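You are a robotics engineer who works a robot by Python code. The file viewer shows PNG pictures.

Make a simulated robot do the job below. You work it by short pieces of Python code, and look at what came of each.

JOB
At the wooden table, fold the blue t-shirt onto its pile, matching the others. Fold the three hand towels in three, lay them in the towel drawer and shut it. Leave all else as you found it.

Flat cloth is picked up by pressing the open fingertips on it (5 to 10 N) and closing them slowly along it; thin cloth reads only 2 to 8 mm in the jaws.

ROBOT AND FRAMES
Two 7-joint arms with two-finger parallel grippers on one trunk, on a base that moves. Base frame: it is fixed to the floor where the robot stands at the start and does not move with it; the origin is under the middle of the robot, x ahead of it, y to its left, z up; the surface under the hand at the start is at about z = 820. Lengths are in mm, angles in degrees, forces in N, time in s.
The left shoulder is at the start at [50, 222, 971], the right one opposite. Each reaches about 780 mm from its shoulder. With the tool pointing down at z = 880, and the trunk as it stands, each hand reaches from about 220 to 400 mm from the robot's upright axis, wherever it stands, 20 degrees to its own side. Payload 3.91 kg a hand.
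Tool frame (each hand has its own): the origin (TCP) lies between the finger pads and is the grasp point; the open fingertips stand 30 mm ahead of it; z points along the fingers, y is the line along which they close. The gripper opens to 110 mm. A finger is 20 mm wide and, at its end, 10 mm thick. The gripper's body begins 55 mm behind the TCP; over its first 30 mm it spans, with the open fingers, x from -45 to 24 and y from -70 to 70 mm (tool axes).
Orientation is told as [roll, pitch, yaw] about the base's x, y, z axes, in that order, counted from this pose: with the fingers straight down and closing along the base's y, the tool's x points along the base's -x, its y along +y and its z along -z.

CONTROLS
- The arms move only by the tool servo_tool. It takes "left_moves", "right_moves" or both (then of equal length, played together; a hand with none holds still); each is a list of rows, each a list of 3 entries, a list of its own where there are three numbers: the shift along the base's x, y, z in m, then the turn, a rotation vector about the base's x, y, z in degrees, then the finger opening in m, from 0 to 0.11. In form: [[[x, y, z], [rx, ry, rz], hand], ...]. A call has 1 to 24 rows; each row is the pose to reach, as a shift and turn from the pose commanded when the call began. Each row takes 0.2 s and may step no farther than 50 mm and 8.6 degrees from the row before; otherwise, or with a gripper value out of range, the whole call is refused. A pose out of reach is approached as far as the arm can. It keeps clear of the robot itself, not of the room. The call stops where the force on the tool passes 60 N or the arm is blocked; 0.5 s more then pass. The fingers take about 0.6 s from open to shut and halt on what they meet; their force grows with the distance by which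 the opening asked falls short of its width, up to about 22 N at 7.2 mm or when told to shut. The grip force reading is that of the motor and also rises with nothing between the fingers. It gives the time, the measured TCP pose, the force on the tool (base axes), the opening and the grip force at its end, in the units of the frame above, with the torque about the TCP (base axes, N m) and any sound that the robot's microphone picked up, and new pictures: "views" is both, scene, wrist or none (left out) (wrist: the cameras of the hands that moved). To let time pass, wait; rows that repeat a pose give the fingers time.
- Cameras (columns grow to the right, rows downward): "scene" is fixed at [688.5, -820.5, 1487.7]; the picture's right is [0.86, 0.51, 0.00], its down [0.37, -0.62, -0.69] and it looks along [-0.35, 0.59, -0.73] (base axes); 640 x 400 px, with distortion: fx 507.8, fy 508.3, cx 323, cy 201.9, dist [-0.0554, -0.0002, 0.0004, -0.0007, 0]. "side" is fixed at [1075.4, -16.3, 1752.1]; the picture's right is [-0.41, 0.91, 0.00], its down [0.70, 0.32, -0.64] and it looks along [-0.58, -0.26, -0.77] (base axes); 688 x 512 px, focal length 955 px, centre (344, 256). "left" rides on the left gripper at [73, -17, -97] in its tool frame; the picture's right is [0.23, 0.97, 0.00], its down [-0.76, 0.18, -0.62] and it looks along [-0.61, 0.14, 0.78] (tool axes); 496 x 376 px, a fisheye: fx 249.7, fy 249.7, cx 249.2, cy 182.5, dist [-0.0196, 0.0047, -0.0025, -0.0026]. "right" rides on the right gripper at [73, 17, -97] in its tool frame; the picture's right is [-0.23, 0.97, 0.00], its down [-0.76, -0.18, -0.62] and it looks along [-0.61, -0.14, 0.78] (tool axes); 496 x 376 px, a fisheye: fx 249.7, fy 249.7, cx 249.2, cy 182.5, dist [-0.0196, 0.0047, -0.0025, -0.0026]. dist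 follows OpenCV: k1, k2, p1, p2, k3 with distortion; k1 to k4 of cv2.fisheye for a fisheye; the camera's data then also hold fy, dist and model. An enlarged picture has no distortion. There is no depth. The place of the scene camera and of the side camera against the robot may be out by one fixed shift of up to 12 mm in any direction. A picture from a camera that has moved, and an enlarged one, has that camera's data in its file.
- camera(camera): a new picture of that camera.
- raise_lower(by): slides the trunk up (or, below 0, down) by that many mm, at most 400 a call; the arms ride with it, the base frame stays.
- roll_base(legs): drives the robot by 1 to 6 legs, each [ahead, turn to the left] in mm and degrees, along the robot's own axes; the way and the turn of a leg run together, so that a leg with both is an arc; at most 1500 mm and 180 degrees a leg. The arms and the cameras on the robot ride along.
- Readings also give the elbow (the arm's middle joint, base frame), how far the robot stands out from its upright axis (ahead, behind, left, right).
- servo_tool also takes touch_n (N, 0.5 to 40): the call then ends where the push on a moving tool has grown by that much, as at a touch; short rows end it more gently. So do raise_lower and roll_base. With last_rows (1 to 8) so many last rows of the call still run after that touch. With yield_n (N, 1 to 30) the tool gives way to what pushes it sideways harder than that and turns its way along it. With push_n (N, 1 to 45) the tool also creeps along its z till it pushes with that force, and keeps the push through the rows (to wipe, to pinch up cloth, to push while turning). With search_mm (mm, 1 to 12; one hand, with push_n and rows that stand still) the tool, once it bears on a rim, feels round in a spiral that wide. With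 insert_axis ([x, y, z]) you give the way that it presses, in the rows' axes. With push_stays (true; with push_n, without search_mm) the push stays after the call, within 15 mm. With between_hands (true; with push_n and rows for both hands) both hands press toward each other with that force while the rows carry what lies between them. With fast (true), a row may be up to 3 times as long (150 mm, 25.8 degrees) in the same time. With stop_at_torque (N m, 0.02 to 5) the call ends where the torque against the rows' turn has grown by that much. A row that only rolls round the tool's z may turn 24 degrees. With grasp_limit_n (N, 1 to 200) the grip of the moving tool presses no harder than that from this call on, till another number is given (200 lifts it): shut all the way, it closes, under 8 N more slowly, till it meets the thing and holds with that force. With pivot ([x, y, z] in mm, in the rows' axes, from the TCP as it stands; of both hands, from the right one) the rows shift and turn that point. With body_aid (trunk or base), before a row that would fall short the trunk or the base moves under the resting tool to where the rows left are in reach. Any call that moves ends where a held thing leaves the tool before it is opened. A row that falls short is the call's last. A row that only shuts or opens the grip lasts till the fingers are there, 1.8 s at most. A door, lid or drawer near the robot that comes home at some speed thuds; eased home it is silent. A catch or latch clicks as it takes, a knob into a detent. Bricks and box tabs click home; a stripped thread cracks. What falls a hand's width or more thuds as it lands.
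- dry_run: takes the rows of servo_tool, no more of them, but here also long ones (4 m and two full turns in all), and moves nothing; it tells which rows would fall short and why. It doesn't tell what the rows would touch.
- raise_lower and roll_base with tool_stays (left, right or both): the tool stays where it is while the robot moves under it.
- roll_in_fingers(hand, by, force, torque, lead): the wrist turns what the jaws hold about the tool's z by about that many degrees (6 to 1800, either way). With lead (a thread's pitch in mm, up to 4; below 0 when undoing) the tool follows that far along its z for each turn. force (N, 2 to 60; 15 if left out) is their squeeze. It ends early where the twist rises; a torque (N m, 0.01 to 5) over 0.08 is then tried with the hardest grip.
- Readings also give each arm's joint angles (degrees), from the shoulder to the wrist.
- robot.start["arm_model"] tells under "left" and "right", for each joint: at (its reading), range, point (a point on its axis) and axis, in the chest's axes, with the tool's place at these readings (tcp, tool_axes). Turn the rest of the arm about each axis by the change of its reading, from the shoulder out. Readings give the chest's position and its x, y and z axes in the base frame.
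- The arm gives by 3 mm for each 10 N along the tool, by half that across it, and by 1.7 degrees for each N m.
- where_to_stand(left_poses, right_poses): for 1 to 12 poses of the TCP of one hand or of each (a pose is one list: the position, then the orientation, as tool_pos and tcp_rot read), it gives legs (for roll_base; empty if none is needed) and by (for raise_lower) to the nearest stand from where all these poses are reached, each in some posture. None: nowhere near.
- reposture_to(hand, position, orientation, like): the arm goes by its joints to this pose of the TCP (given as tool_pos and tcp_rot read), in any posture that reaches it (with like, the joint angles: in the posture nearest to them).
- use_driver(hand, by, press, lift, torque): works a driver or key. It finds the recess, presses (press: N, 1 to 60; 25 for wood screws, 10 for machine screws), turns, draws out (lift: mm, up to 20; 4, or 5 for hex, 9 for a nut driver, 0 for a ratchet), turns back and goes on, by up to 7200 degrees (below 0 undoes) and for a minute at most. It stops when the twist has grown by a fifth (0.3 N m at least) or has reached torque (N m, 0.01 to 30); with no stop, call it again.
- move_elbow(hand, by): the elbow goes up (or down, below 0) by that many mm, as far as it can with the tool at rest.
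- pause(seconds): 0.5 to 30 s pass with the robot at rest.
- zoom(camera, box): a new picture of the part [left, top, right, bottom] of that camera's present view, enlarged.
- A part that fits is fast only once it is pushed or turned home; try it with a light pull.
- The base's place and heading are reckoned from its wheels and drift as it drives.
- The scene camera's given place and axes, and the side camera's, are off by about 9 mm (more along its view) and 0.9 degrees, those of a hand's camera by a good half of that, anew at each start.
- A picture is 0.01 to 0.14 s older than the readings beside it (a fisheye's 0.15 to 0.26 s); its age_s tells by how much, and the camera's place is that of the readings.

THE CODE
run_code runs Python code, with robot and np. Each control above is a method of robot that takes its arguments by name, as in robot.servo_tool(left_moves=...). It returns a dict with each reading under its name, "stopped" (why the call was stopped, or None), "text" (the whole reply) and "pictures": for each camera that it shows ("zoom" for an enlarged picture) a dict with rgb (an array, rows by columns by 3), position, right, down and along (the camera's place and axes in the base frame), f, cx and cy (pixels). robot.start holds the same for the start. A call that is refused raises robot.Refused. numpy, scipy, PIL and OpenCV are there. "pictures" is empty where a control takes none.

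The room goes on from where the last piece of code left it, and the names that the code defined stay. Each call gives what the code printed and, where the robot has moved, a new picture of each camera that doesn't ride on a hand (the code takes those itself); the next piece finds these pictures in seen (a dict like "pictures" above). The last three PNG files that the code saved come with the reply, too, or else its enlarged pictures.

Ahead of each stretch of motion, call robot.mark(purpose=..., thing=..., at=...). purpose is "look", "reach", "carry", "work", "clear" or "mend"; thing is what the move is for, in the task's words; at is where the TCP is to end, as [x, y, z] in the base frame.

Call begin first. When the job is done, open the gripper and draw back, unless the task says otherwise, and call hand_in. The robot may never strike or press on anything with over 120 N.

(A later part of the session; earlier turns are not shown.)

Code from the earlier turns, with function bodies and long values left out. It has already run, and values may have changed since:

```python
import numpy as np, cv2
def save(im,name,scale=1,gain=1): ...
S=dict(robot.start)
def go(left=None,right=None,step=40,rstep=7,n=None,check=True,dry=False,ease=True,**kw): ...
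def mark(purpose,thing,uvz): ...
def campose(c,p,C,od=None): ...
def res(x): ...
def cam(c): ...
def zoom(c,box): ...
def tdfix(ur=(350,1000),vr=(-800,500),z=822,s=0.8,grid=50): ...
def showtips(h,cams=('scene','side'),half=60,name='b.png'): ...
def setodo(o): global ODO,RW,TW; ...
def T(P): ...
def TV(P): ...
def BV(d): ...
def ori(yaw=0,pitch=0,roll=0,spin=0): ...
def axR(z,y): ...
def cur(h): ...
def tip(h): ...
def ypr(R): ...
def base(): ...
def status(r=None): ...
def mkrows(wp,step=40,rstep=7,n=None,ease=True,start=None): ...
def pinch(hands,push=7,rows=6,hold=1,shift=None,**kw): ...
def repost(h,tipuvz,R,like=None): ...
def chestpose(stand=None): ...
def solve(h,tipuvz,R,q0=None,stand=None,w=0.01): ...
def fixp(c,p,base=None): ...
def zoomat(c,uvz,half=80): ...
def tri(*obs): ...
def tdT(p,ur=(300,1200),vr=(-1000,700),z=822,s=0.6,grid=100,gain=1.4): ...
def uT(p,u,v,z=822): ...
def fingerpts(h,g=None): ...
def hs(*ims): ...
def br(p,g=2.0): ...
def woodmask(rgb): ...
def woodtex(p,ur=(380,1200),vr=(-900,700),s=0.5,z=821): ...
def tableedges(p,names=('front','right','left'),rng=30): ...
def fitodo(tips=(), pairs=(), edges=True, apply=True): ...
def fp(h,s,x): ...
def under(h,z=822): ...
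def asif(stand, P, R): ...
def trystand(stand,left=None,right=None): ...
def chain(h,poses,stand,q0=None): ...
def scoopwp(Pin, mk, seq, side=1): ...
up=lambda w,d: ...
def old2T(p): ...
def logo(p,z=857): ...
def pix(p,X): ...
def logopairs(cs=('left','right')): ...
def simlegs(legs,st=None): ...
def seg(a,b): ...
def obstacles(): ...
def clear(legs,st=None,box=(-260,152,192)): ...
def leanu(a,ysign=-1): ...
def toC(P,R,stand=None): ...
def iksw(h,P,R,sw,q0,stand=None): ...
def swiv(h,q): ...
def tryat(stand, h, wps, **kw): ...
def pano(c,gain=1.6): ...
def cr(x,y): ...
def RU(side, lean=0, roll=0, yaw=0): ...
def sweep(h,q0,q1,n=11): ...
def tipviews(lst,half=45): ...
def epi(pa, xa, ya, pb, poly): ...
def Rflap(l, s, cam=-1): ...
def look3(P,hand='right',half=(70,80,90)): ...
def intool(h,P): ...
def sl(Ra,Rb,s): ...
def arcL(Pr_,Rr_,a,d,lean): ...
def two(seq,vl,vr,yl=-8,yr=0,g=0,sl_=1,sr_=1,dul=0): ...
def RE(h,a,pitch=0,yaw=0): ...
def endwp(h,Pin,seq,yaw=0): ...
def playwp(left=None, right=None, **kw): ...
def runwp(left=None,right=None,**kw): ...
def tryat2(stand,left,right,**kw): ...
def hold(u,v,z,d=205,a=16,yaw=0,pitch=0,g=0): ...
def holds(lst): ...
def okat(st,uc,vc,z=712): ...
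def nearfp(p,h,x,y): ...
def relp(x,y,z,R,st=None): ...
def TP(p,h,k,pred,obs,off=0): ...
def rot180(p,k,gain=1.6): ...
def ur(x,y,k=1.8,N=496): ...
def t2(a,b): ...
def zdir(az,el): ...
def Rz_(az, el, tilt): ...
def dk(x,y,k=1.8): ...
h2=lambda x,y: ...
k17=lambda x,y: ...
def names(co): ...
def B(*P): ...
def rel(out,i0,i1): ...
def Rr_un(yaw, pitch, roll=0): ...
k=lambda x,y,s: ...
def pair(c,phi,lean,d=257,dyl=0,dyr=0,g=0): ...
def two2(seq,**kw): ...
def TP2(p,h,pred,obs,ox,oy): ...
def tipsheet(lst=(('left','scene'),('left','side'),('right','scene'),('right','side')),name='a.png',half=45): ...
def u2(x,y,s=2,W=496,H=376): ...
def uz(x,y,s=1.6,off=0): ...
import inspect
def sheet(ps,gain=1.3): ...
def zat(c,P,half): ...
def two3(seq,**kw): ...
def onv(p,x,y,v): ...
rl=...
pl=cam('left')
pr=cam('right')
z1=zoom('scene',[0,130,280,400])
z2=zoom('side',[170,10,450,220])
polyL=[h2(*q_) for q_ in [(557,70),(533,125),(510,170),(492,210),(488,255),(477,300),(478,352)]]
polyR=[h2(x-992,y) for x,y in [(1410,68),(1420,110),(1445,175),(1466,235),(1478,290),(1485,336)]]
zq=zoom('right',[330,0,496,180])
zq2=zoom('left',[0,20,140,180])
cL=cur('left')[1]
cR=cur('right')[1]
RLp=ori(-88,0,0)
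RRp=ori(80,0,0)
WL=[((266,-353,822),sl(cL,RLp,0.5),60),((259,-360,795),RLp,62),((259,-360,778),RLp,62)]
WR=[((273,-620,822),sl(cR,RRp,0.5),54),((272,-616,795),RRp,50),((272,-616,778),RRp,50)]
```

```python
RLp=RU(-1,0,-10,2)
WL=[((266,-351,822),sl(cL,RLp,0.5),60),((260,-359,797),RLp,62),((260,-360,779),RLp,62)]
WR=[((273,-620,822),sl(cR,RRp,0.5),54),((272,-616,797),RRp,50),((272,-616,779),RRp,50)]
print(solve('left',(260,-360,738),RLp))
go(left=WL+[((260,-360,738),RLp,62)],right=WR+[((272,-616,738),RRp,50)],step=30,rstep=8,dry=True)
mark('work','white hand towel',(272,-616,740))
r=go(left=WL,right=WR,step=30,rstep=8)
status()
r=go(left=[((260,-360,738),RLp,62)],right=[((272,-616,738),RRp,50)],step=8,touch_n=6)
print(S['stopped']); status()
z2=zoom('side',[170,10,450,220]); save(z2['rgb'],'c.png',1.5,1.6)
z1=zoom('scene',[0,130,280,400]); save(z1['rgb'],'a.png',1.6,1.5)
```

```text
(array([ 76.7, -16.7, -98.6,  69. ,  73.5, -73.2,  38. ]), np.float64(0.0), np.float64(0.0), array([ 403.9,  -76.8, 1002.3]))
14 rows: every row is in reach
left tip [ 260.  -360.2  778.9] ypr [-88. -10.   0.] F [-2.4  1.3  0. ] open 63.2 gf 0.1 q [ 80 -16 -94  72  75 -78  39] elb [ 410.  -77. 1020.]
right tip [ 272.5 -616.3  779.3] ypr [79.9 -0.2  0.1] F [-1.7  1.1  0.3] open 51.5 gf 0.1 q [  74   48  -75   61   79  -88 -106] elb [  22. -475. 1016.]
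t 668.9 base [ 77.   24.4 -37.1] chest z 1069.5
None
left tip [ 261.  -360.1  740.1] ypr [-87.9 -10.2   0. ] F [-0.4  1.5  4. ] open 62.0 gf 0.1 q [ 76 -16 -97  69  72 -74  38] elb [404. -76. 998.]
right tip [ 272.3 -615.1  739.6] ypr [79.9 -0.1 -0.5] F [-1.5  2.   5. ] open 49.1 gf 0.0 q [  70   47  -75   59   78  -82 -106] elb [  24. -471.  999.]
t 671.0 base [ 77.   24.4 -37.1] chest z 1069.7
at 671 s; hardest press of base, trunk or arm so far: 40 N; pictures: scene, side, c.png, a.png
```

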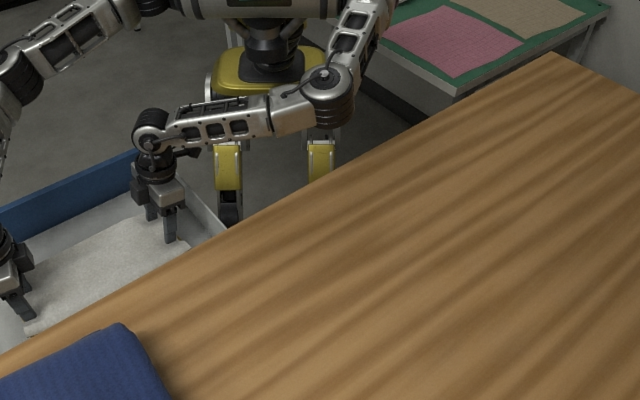

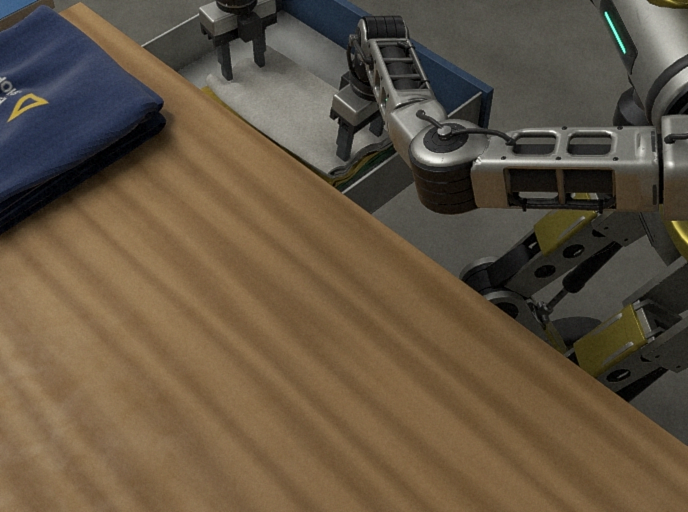

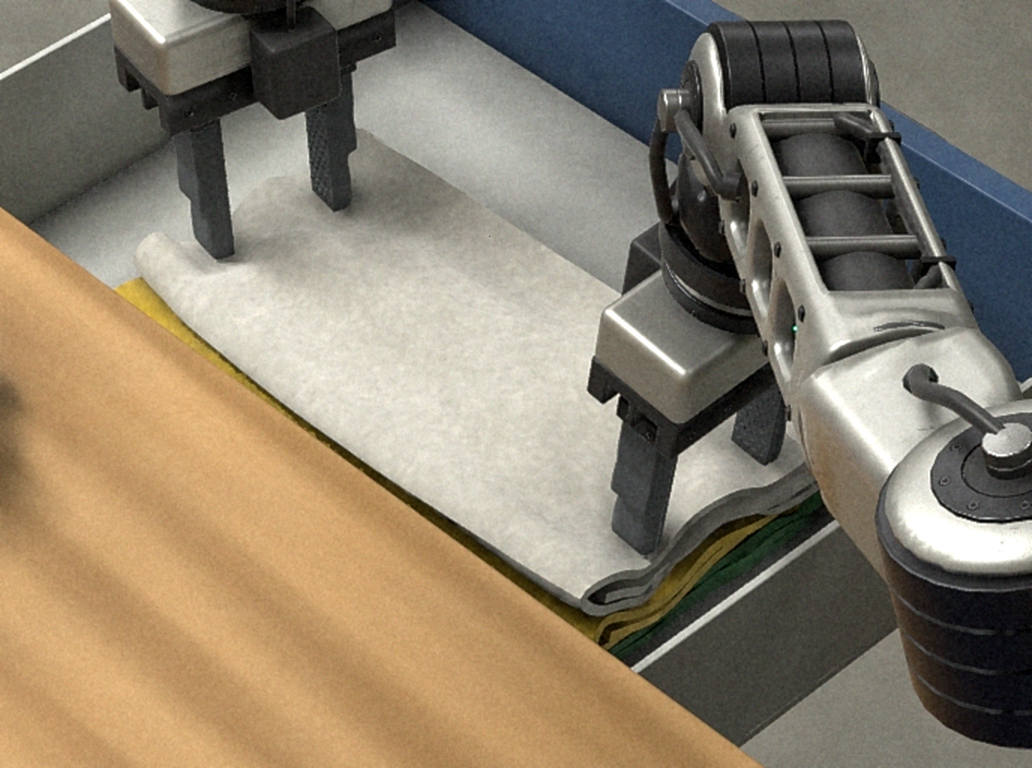

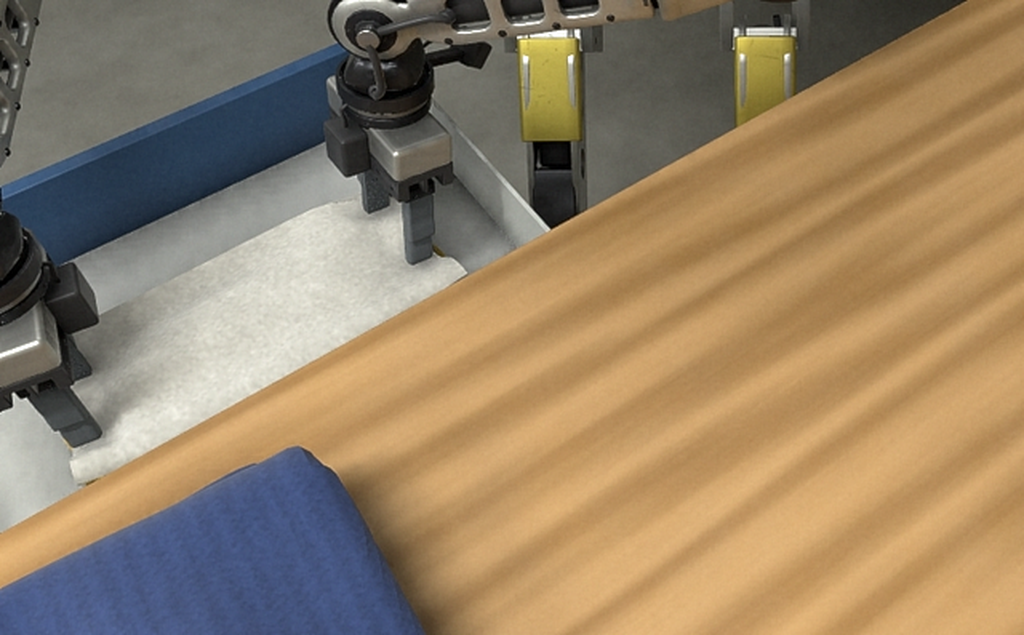

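```python
Rh=leanu(28,-1); zh=Rh[:,2]; print(Rh)
tipH=np.array([40,-505,727.]); tipS=np.array([381,-505,727.])
WR=[((272,-615,775),RRp,50),((245,-603,828),RU(1,4,0,-9),46),((150,-560,846),RU(1,13,0,-5),38),((45,-520,836),RU(1,23,0,-1),31),(tipH-85*zh+[8,0,0],Rh,28),(tipH-48*zh,Rh,28)]
q=None
for w in WR+[(tipH,Rh,27)]+[(tipH+(tipS-tipH)*s,Rh,0) for s in (0.25,0.5,0.75,1)]:
    o=solve('right',w[0],w[1],q0=q); q=o[0]; print(np.round(w[0]),o)
WL=[((261,-359,775),RLp,62),((270,-345,830),RU(-1,0,-9,5),66),((300,-295,872),RU(-1,0,-6,14),70),((335,-240,895),RU(-1,0,-3,24),74),((352,-210,902),RU(-1,0,0,30),78),((358,-200,904),RU(-1,0,0,32),80)]
q=None
for w in WL:
    o=solve('left',w[0],w[1],q0=q); q=o[0]; print(np.round(w[0]),o)
go(left=WL,right=WR,step=30,rstep=7,dry=True)
```

```text
[[ 0.  -0.9  0.5]
 [-1.  -0.   0. ]
 [ 0.  -0.5 -0.9]]
[ 272 -615  775] (array([  73.1,   48. ,  -74.3,   61. ,   78.8,  -87.1, -105.4]), np.float64(0.0), np.float64(0.0), array([  20.8, -473.9, 1013.2]))
[ 245 -603  828] (array([  75. ,   58.6,  -71.3,   76.2,   81.9,  -89.8, -102. ]), np.float64(0.0), np.float64(0.0), array([ -31.5, -479. , 1031.8]))
[ 150 -560  846] (array([  71.6,   86.2,  -72.5,  104.4,   91.9,  -76.9, -104.5]), np.float64(0.0), np.float64(0.0), array([-164.9, -442.7, 1063.5]))
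[  45 -520  836] (array([  76.1,  114. ,  -87.3,  117.7,  104.4,  -59.6, -127.4]), np.float64(0.0), np.float64(0.0), array([-265.8, -346.7, 1095.6]))
[   8. -505.  802.] (array([  79.3,  121.6,  -99.7,  117.3,  109.7,  -51.4, -142.8]), np.float64(0.0), np.float64(0.0), array([-286.2, -311.1, 1092.4]))
[  17. -505.  769.] (array([  78.7,  117.6, -105.6,  115.7,  107.7,  -44.8, -142.7]), np.float64(0.0), np.float64(0.0), array([-277.4, -328.7, 1088.3]))
[  40. -505.  727.] (array([  77.3,  109.8, -112.2,  112.9,  105.2,  -35.4, -139.9]), np.float64(0.0), np.float64(0.0), array([-256.4, -361.8, 1081. ]))
[ 125. -505.  727.] (array([  78.5,   96.4, -110.2,  113. ,   92.2,  -34.6, -117.5]), np.float64(0.0), np.float64(0.0), array([-209.6, -411.7, 1066.2]))
[ 210. -505.  727.] (array([  80. ,   81.4, -108.6,  108.3,   84.7,  -35.9, -101.2]), np.float64(0.0), np.float64(0.0), array([-144.4, -452.9, 1052.8]))
[ 296. -505.  727.] (array([  80.8,   65.9, -106.8,   98.7,   83.4,  -37.8,  -93. ]), np.float64(0.0), np.float64(0.0), array([ -68.1, -476.2, 1042.2]))
[ 381. -505.  727.] (array([  80.5,   50.3, -104.5,   84.3,   87. ,  -39.8,  -92.3]), np.float64(0.0), np.float64(0.0), array([  12.3, -477.8, 1031.6]))
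[ 261 -359  775] (array([ 79.2, -15.8, -94. ,  71.8,  74.3, -77.9,  38.3]), np.float64(0.0), np.float64(0.0), array([ 410. ,  -75.5, 1015.9]))
[ 270 -345  830] (array([ 84.8, -13. , -89. ,  77.3,  78.5, -84.4,  42.5]), np.float64(0.0), np.float64(0.0), array([ 425.5,  -69.4, 1044. ]))
[ 300 -295  872] (array([ 88.8,  -3.9, -84.9,  88.8,  83.9, -91.6,  53.4]), np.float64(0.0), np.float64(0.0), array([ 462.3,  -39.2, 1065.1]))
[ 335 -240  895] (array([ 90.5,   6.6, -82.1,  99. ,  89.1, -96.4,  63.3]), np.float64(0.0), np.float64(0.0), array([ 497.1,    2.9, 1075. ]))
[ 352 -210  902] (array([ 90.7,  11.9, -80.9, 102.5,  92.7, -98.9,  68. ]), np.float64(0.0), np.float64(0.0), array([ 511.5,   26.3, 1076.6]))
[ 358 -200  904] (array([ 90.8,  14.1, -80.6, 104.6,  93.2, -99.2,  69.9]), np.float64(0.0), np.float64(0.0), array([ 516.8,   36.5, 1077. ]))
15 rows: every row is in reach
at 671 s; hardest press of base, trunk or arm so far: 40 N; pictures: scene, side
```

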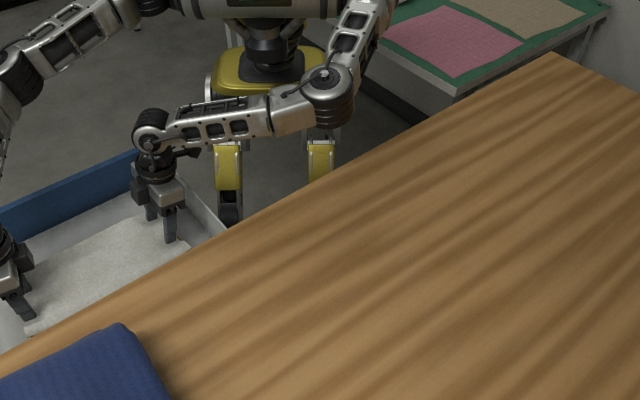

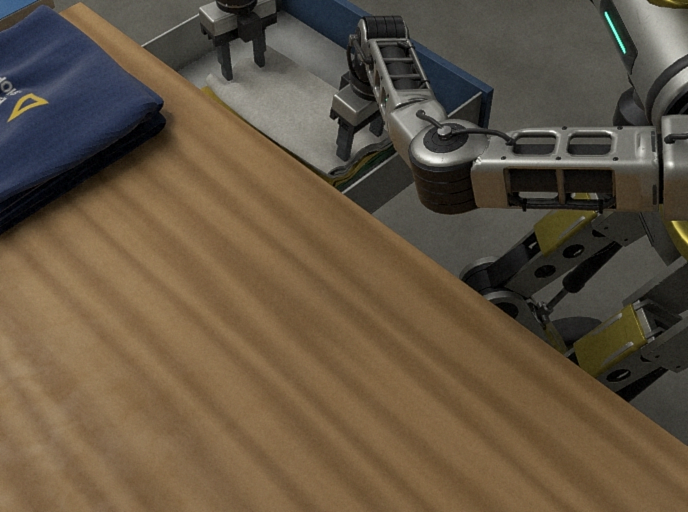

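```python
mark('reach','towel drawer',tipH-48*zh)
r=go(left=WL,right=WR,step=30,rstep=7)
print(S['stopped']); status()
pr=cam('right'); save(pr['rgb'],'b.png',2,1.3)
z2=zoom('side',[170,10,450,220]); save(z2['rgb'],'c.png',1.5,1.6)
z1=zoom('scene',[0,130,280,400]); save(z1['rgb'],'a.png',1.6,1.5)
```

```text
None
left tip [ 357.3 -200.   901.7] ypr [-58.1   0.3   0.2] F [-1.   0.2 -1.2] open 80.7 gf 0.1 q [  90   14  -80  104   93 -100   70] elb [ 517.   35. 1074.]
right tip [  16.5 -505.   767.1] ypr [ 90.2   0.  -27.4] F [-0.6  0.5  0.2] open 28.5 gf 0.1 q [  69  116 -100  116  112  -40 -145] elb [-270. -339. 1109.]
t 674.6 base [ 77.   24.4 -37.1] chest z 1070.4
at 675 s; hardest press of base, trunk or arm so far: 40 N; pictures: scene, side, b.png, c.png, a.png
```

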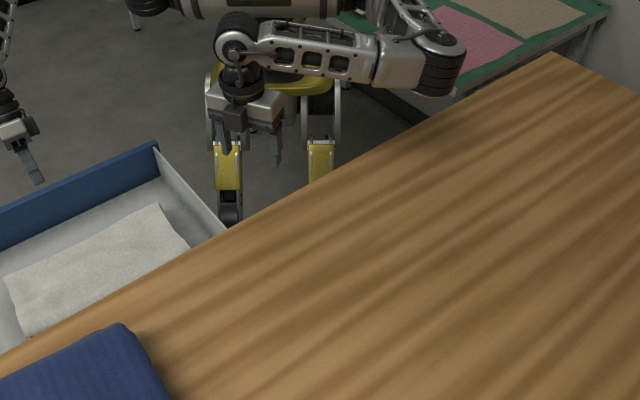

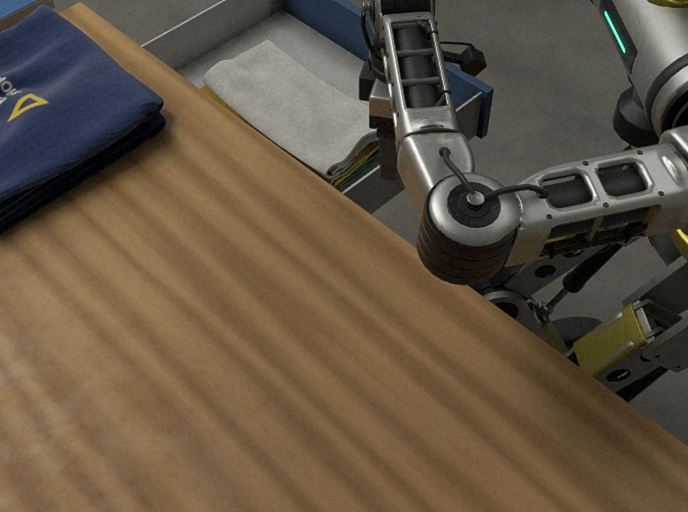

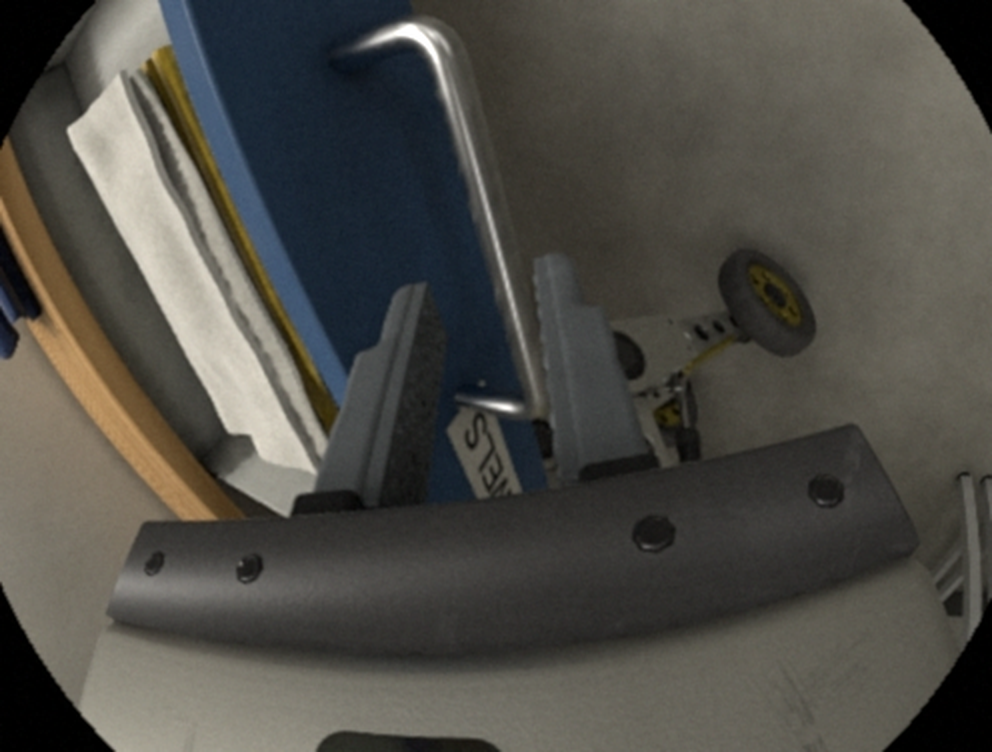

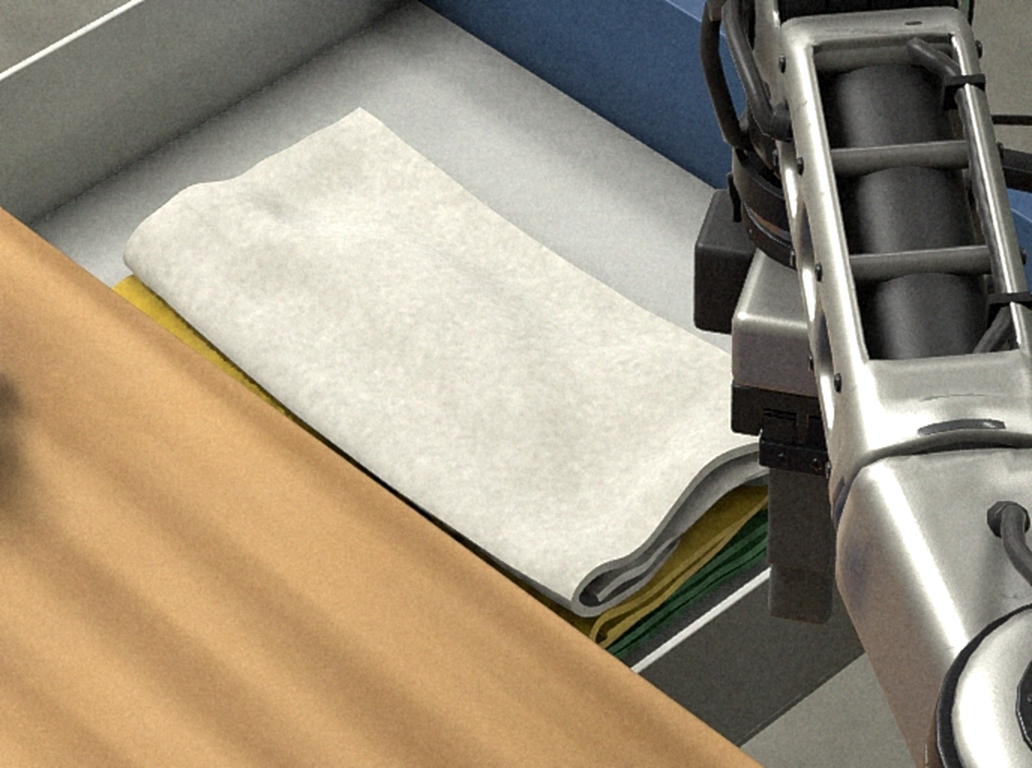

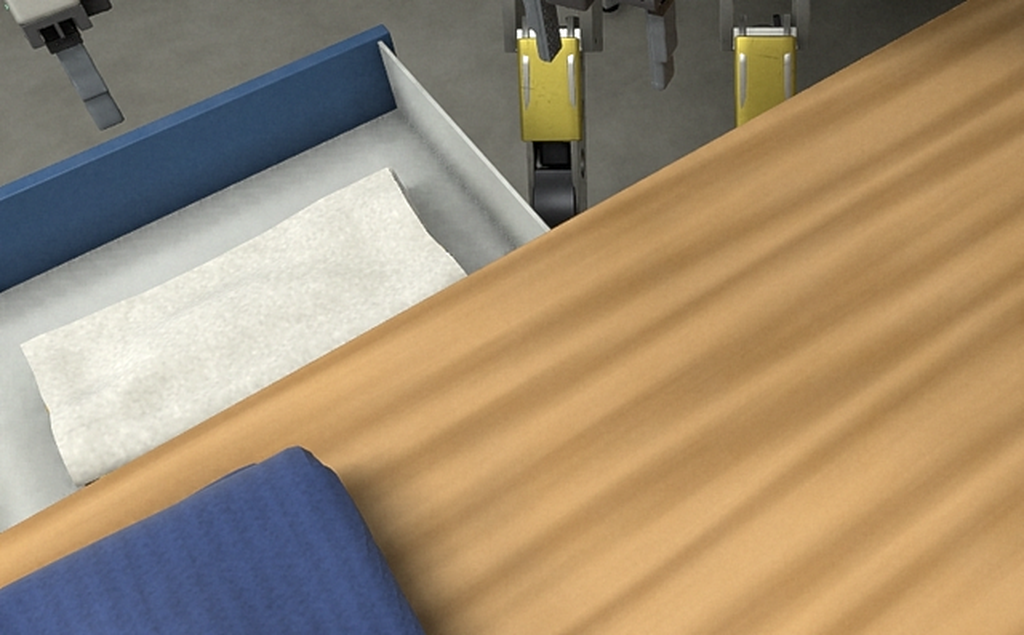

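```python
for px in [(450,75),(478,175),(503,265),(530,385)]:
    print(px,uT(pr,*h2(*px),741),uT(pr,*h2(*px),736))
print('feet',uT(pr,*h2(340,55),741),uT(pr,*h2(460,400),741))
print('panel top',uT(pr,*h2(187,5),790),uT(pr,*h2(345,370),790),uT(pr,*h2(162,5),790))
```

```text
(450, 75) [  26.3 -565.3  741. ] [  29.6 -564.9  736. ]
(478, 175) [  26.1 -533.   741. ] [  29.4 -531.3  736. ]
(503, 265) [  25.6 -500.9  741. ] [  28.9 -497.9  736. ]
(530, 385) [  27.2 -446.8  741. ] [  30.5 -441.6  736. ]
feet [  64.8 -581.9  741. ] [  66.1 -429.7  741. ]
panel top [  63.9 -612.   790. ] [  62.1 -490.4  790. ] [  76.5 -618.5  790. ]
at 675 s; hardest press of base, trunk or arm so far: 40 N; pictures: none, as the robot has not moved
```

```python
tipH=np.array([35,-505,727.])
mark('reach','towel drawer',tipH)
r=runwp(right=[(tipH-40*zh,Rh,28),(tipH-27*zh,Rh,28),(tipH-13*zh,Rh,28),(tipH-3*zh,Rh,28),(tipH,Rh,26),(tipH,Rh,0)])
print(S['stopped']); status()
pr=cam('right'); save(pr['rgb'],'b.png',2,1.3)
```

```text
None
left tip [ 357.5 -200.2  901.9] ypr [-58.1   0.2   0.2] F [-0.9  0.1 -1.2] open 80.7 gf 0.0 q [  90   14  -80  104   93 -100   70] elb [ 517.   35. 1074.]
right tip [  34.7 -505.1  726.5] ypr [ 90.2   0.3 -28.4] F [-2.3  0.4  1. ] open 11.7 gf 22.4 q [  68  110 -106  113  110  -31 -144] elb [-252. -367. 1096.]
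t 676.4 base [ 77.   24.4 -37.2] chest z 1070.4
at 676 s; hardest press of base, trunk or arm so far: 40 N; pictures: scene, side, b.png
```

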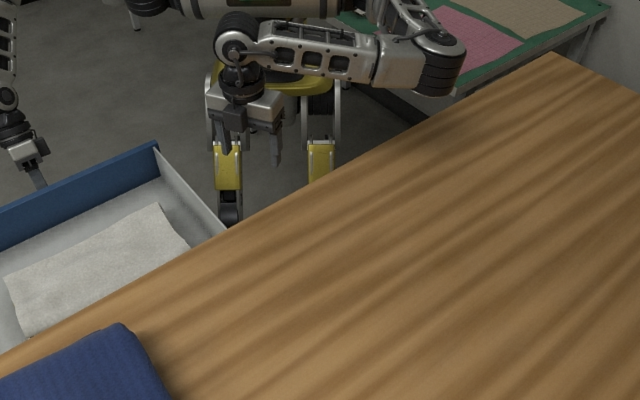

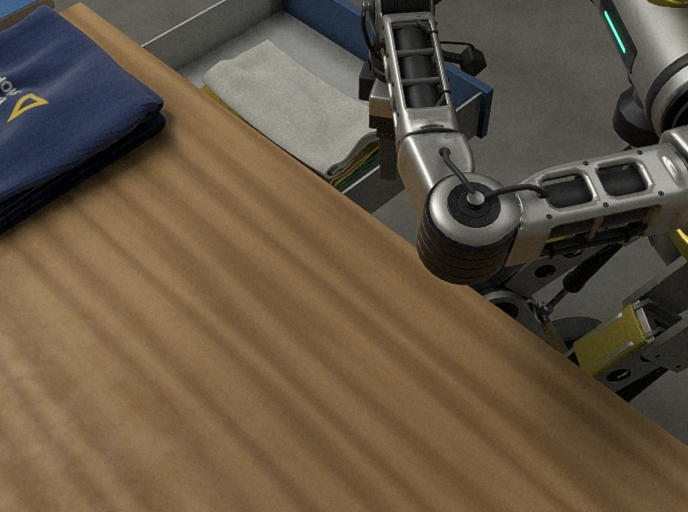

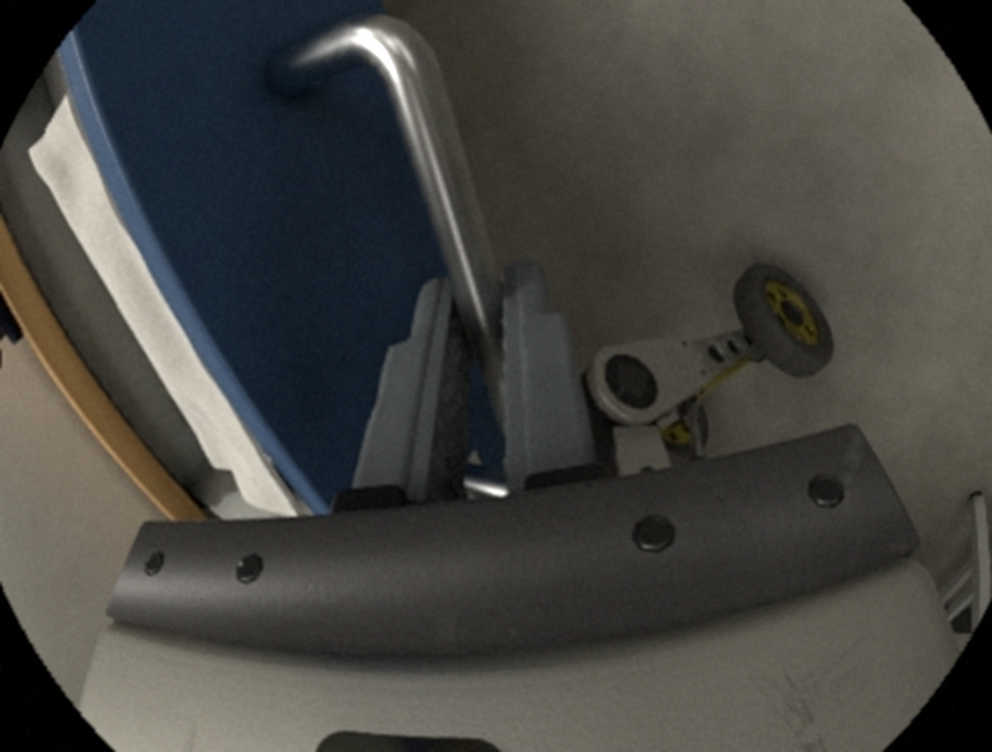

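```python
tgt=tipH+np.array([320,2.5,0])
mark('work','towel drawer',tipH+np.array([341,3,0]))
r=go(right=[(tgt,Rh,0)],step=24,yield_n=8)
print(S['stopped']); print(r['text'][:600] if False else ''); status()
pr=cam('right'); save(pr['rgb'],'b.png',2,1.3)
```

```text
None

left tip [ 357.4 -200.3  901.9] ypr [-58.1   0.2   0.3] F [-1.   0.1 -1.3] open 80.7 gf 0.1 q [  90   14  -80  104   93 -100   70] elb [ 517.   35. 1074.]
right tip [ 355.3 -501.9  726.5] ypr [ 90.2  -0.1 -27.7] F [-3.7  3.5 -0.4] open 12.1 gf 21.9 q [ 70  56 -89  90  80 -46 -92] elb [ -21. -475. 1006.]
t 679.9 base [ 77.   24.4 -37.1] chest z 1070.4
at 680 s; hardest press of base, trunk or arm so far: 40 N; pictures: scene, side, b.png
```

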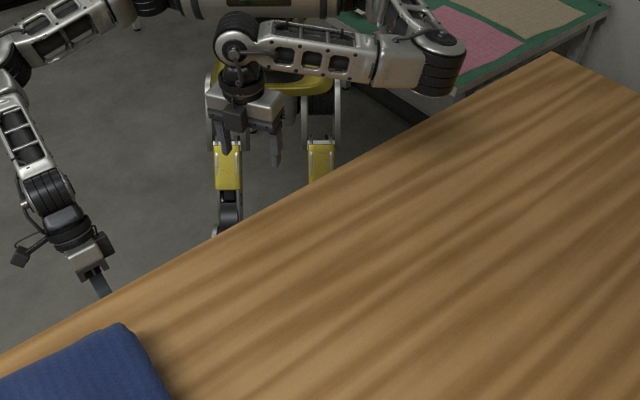

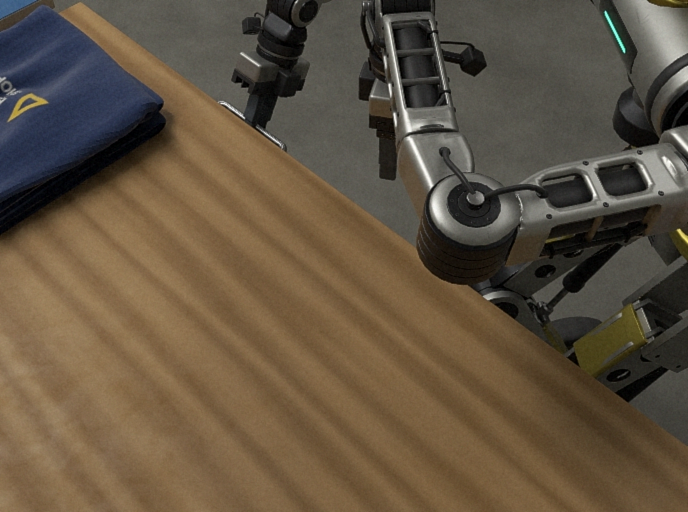

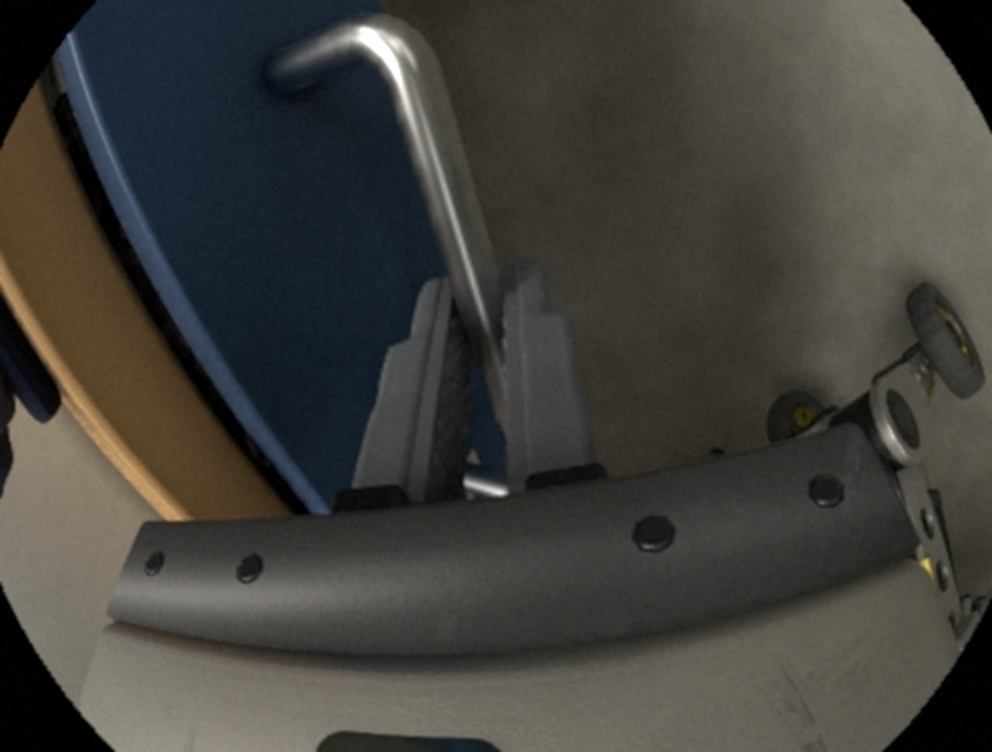

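```python
p0=tip('right').copy()
r=runwp(right=[(p0+np.array([d,0.01*d+0.3,0.3]),Rh,0) for d in (5,10,14,18,21,24,27,30,33)],touch_n=10)
print(S['stopped']); print(r['text'][:900]); status()
pr=cam('right'); save(pr['rgb'],'b.png',2,1.3)
```

```text
stopped in row 8 (right hand): the force on the tool changed by as much as was asked; the commanded pose now lies on the row's line, as far along as the tool got
t: 681.9
left_tool_pos: [307.6, -341.3, 931.8]
left_tcp_rot: [0.2, 0.2, -77.5]
left_wrist_force: [-0.4, 0.1, -1.6]
left_moment: [-0.22, -0.19, 0.05]
left_opening: 80.7
left_grip_force: 0.0
left_joint angles: [90.1, 13.9, -80.3, 104.5, 92.7, -99.6, 69.9]
left_elbow: [536.0, -172.0, 1074.0]
right_tool_pos: [210.7, -626.5, 753.1]
right_tcp_rot: [-27.8, 0.1, 71.0]
right_wrist_force: [-1.9, 1.3, 0.2]
right_moment: [-0.18, 0.29, 0.38]
right_opening: 11.7
right_grip_force: 22.0
right_joint angles: [69.7, 52.2, -88.8, 86.1, 79.5, -46.7, -92.7]
right_elbow: [-124.0, -479.0, 1002.0]
right joints allow a turn about the tool's z of: [270.0, -80.0]
trunk travel left (down, up): [-312.0, 170.0]
robot x, y, heading: [117.9, -35.9, -56.5]
stands out: [580.0, 290.0, 330.0, 510.0]
chest position: [117.3, -37.0, 1070.4]
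chest axes: [[0.5513, -0.8343, -0.0002], [0.8343, 0.5513, 0.0002], [-0.0001, -0.0002, 1
left tip [ 357.6 -200.4  901.8] ypr [-58.1   0.2   0.2] F [-0.4 -0.  -1.6] open 80.7 gf 0.0 q [  90   14  -80  104   93 -100   70] elb [ 517.   35. 1074.]
right tip [ 375.1 -501.7  726.6] ypr [ 90.4   0.1 -27.8] F [-2.2  0.6  0.2] open 11.7 gf 22.0 q [ 70  52 -89  86  80 -47 -93] elb [  -4. -474. 1002.]
t 681.9 base [ 77.1  24.3 -37.1] chest z 1070.4
at 682 s; hardest press of base, trunk or arm so far: 40 N; pictures: scene, side, b.png
```

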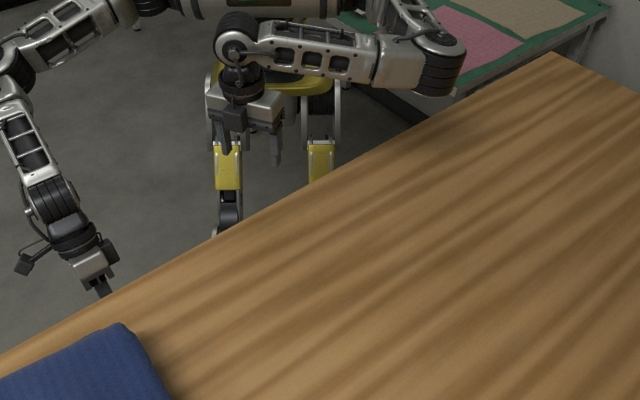

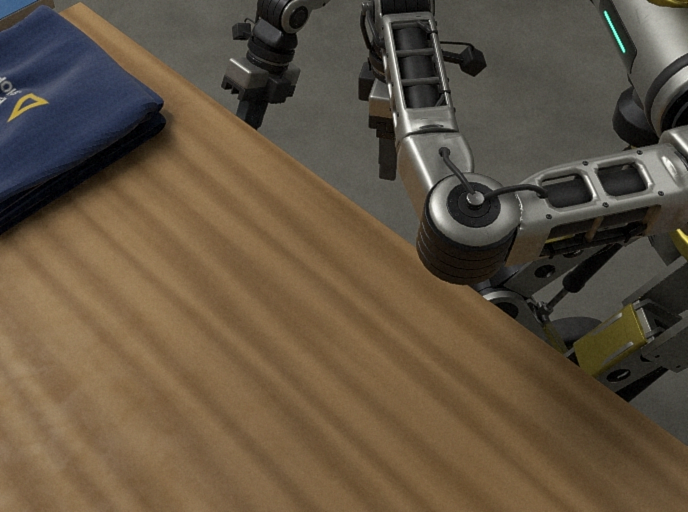

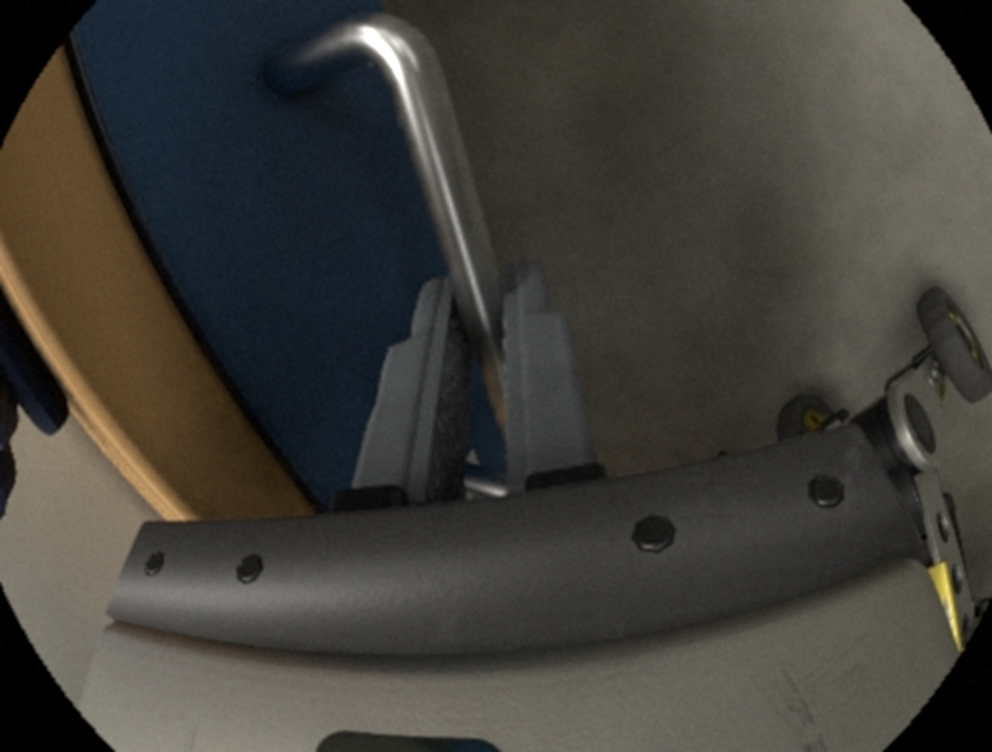

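```python
p0=tip('right').copy()
Wx=[(p0,Rh,28),(p0-8*zh,Rh,28),(p0-26*zh,Rh,28),(p0-52*zh,Rh,30),(p0-84*zh,RU(1,25,0,-2),44),(p0-116*zh+[-4,0,0],RU(1,21,0,-5),62),(p0-140*zh+[-8,0,0],RU(1,17,0,-8),76),(p0-150*zh+[-10,0,0],RU(1,15,0,-9),80)]
mark('clear','towel drawer',Wx[-1][0])
r=runwp(right=Wx)
print(S['stopped']); status()
pr=cam('right'); save(pr['rgb'],'b.png',2,1.3)
pl=cam('left'); save(pl['rgb'],'a.png',2,1.3)
z2=zoom('side',[0,0,300,240]); save(z2['rgb'],'c.png',1.5,1.6)
```

```text
None
left tip [ 357.5 -200.1  901.8] ypr [-58.1   0.2   0.2] F [-0.5  0.2 -1.9] open 80.7 gf 0.1 q [  90   14  -80  104   93 -100   70] elb [ 517.   35. 1074.]
right tip [ 295.1 -502.2  860.8] ypr [ 79.8   0.1 -15.4] F [-1.   1.3 -0.5] open 80.0 gf 0.0 q [ 85  63 -83 102  85 -78 -78] elb [ -50. -480. 1059.]
t 683.9 base [ 77.   24.4 -37.1] chest z 1070.4
at 684 s; hardest press of base, trunk or arm so far: 40 N; pictures: scene, side, b.png, a.png, c.png
```

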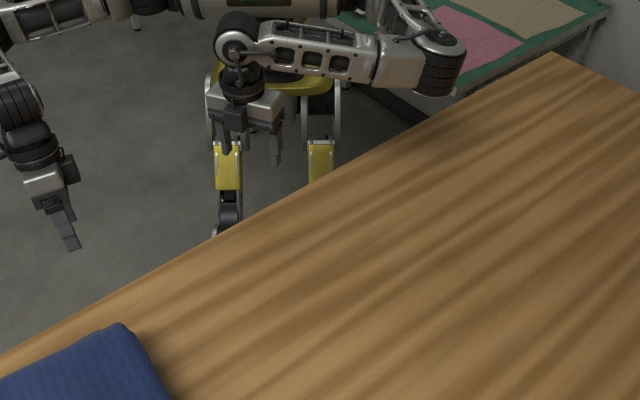

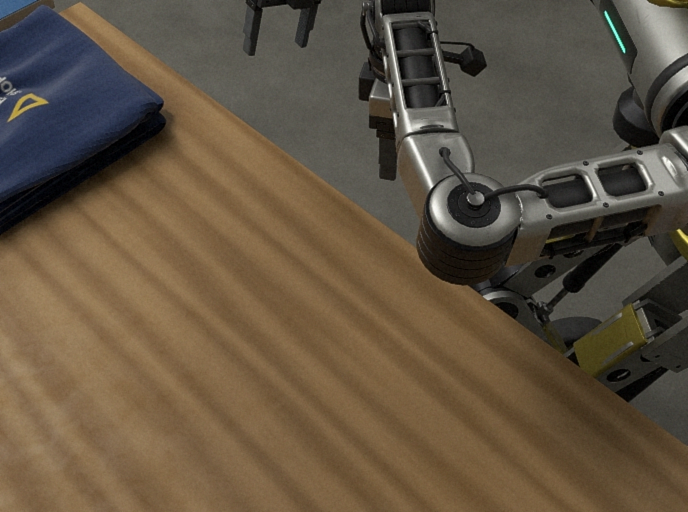

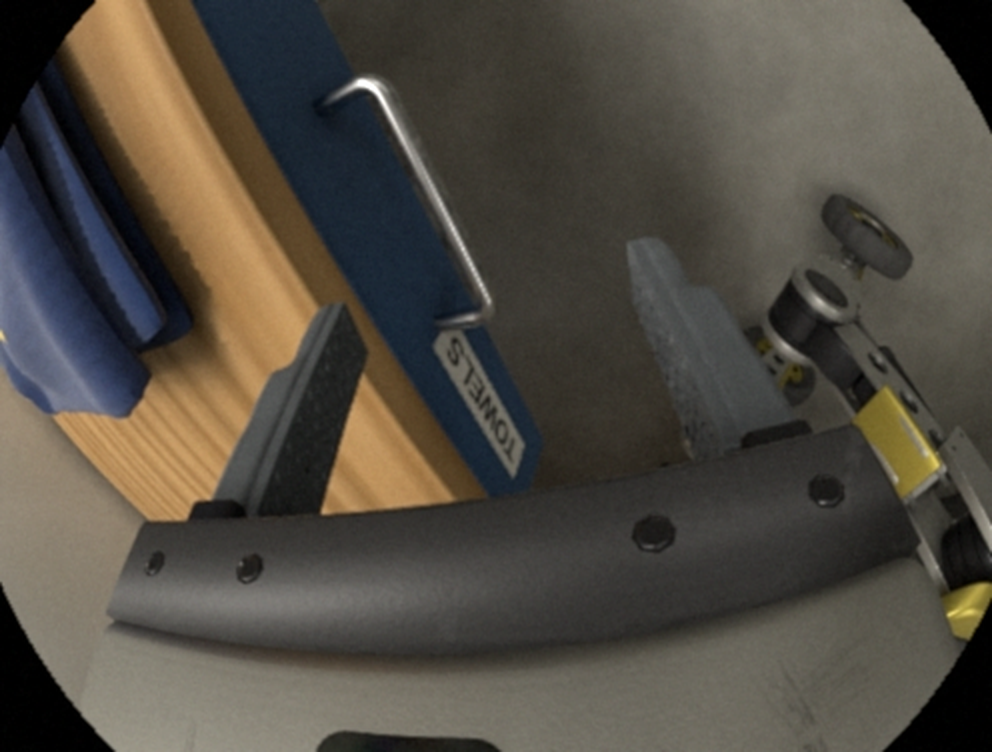

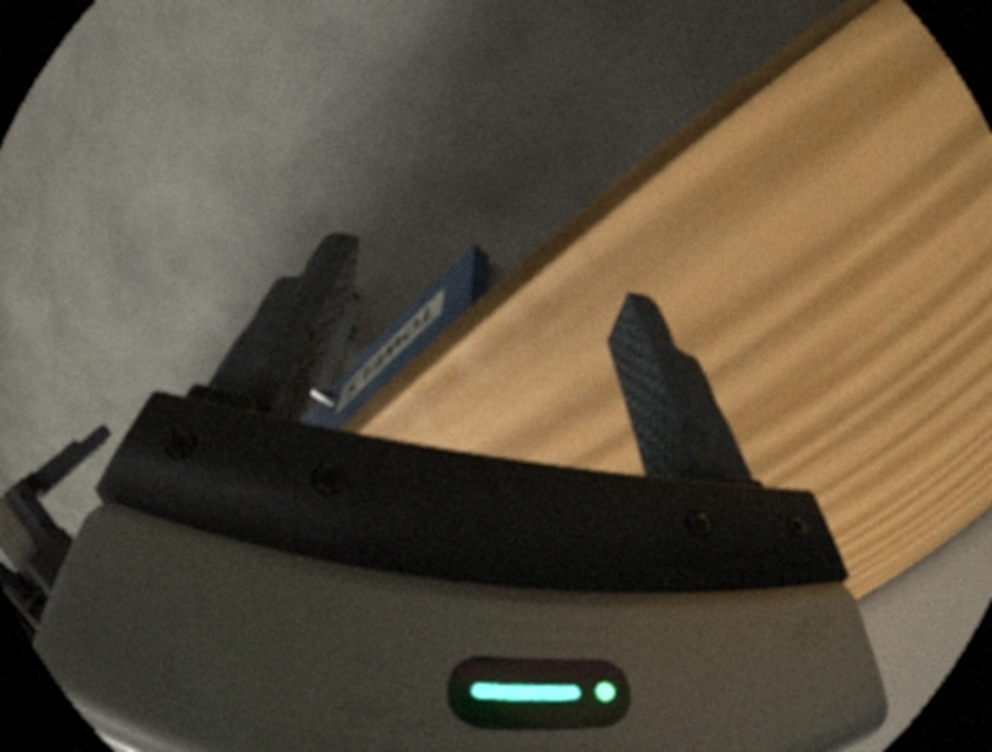

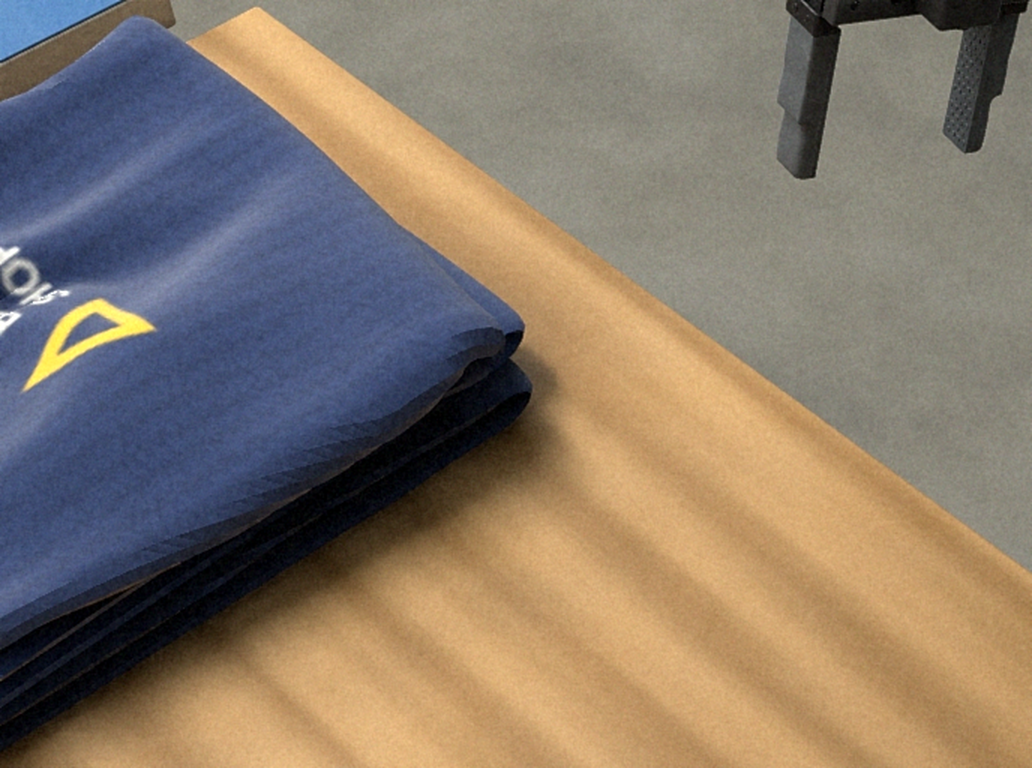

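```python
for px in [(392,110),(435,200),(478,283)]: print(uT(pr,*h2(*px),741))
print('feet',uT(pr,*h2(322,104),741),uT(pr,*h2(440,322),741))
print('table edge',uT(pr,*h2(175,75),820),uT(pr,*h2(290,270),820))
```

```text
[ 361.6 -559.1  741. ]
[ 363.1 -504.7  741. ]
[ 362.5 -449.9  741. ]
feet [ 398.  -580.9  741. ] [ 399.3 -430.1  741. ]
table edge [ 401.7 -625.7  820. ] [ 400.7 -519.7  820. ]
at 684 s; hardest press of base, trunk or arm so far: 40 N; pictures: none, as the robot has not moved
```

```python
zq=zoom('right',[100,20,200,120]); save(zq['rgb'],'a.png',2,1.5)
zq2=zoom('left',[200,105,280,185]); save(zq2['rgb'],'b.png',2,1.8)
```

```text
at 684 s; hardest press of base, trunk or arm so far: 40 N; pictures: a.png, b.png
```

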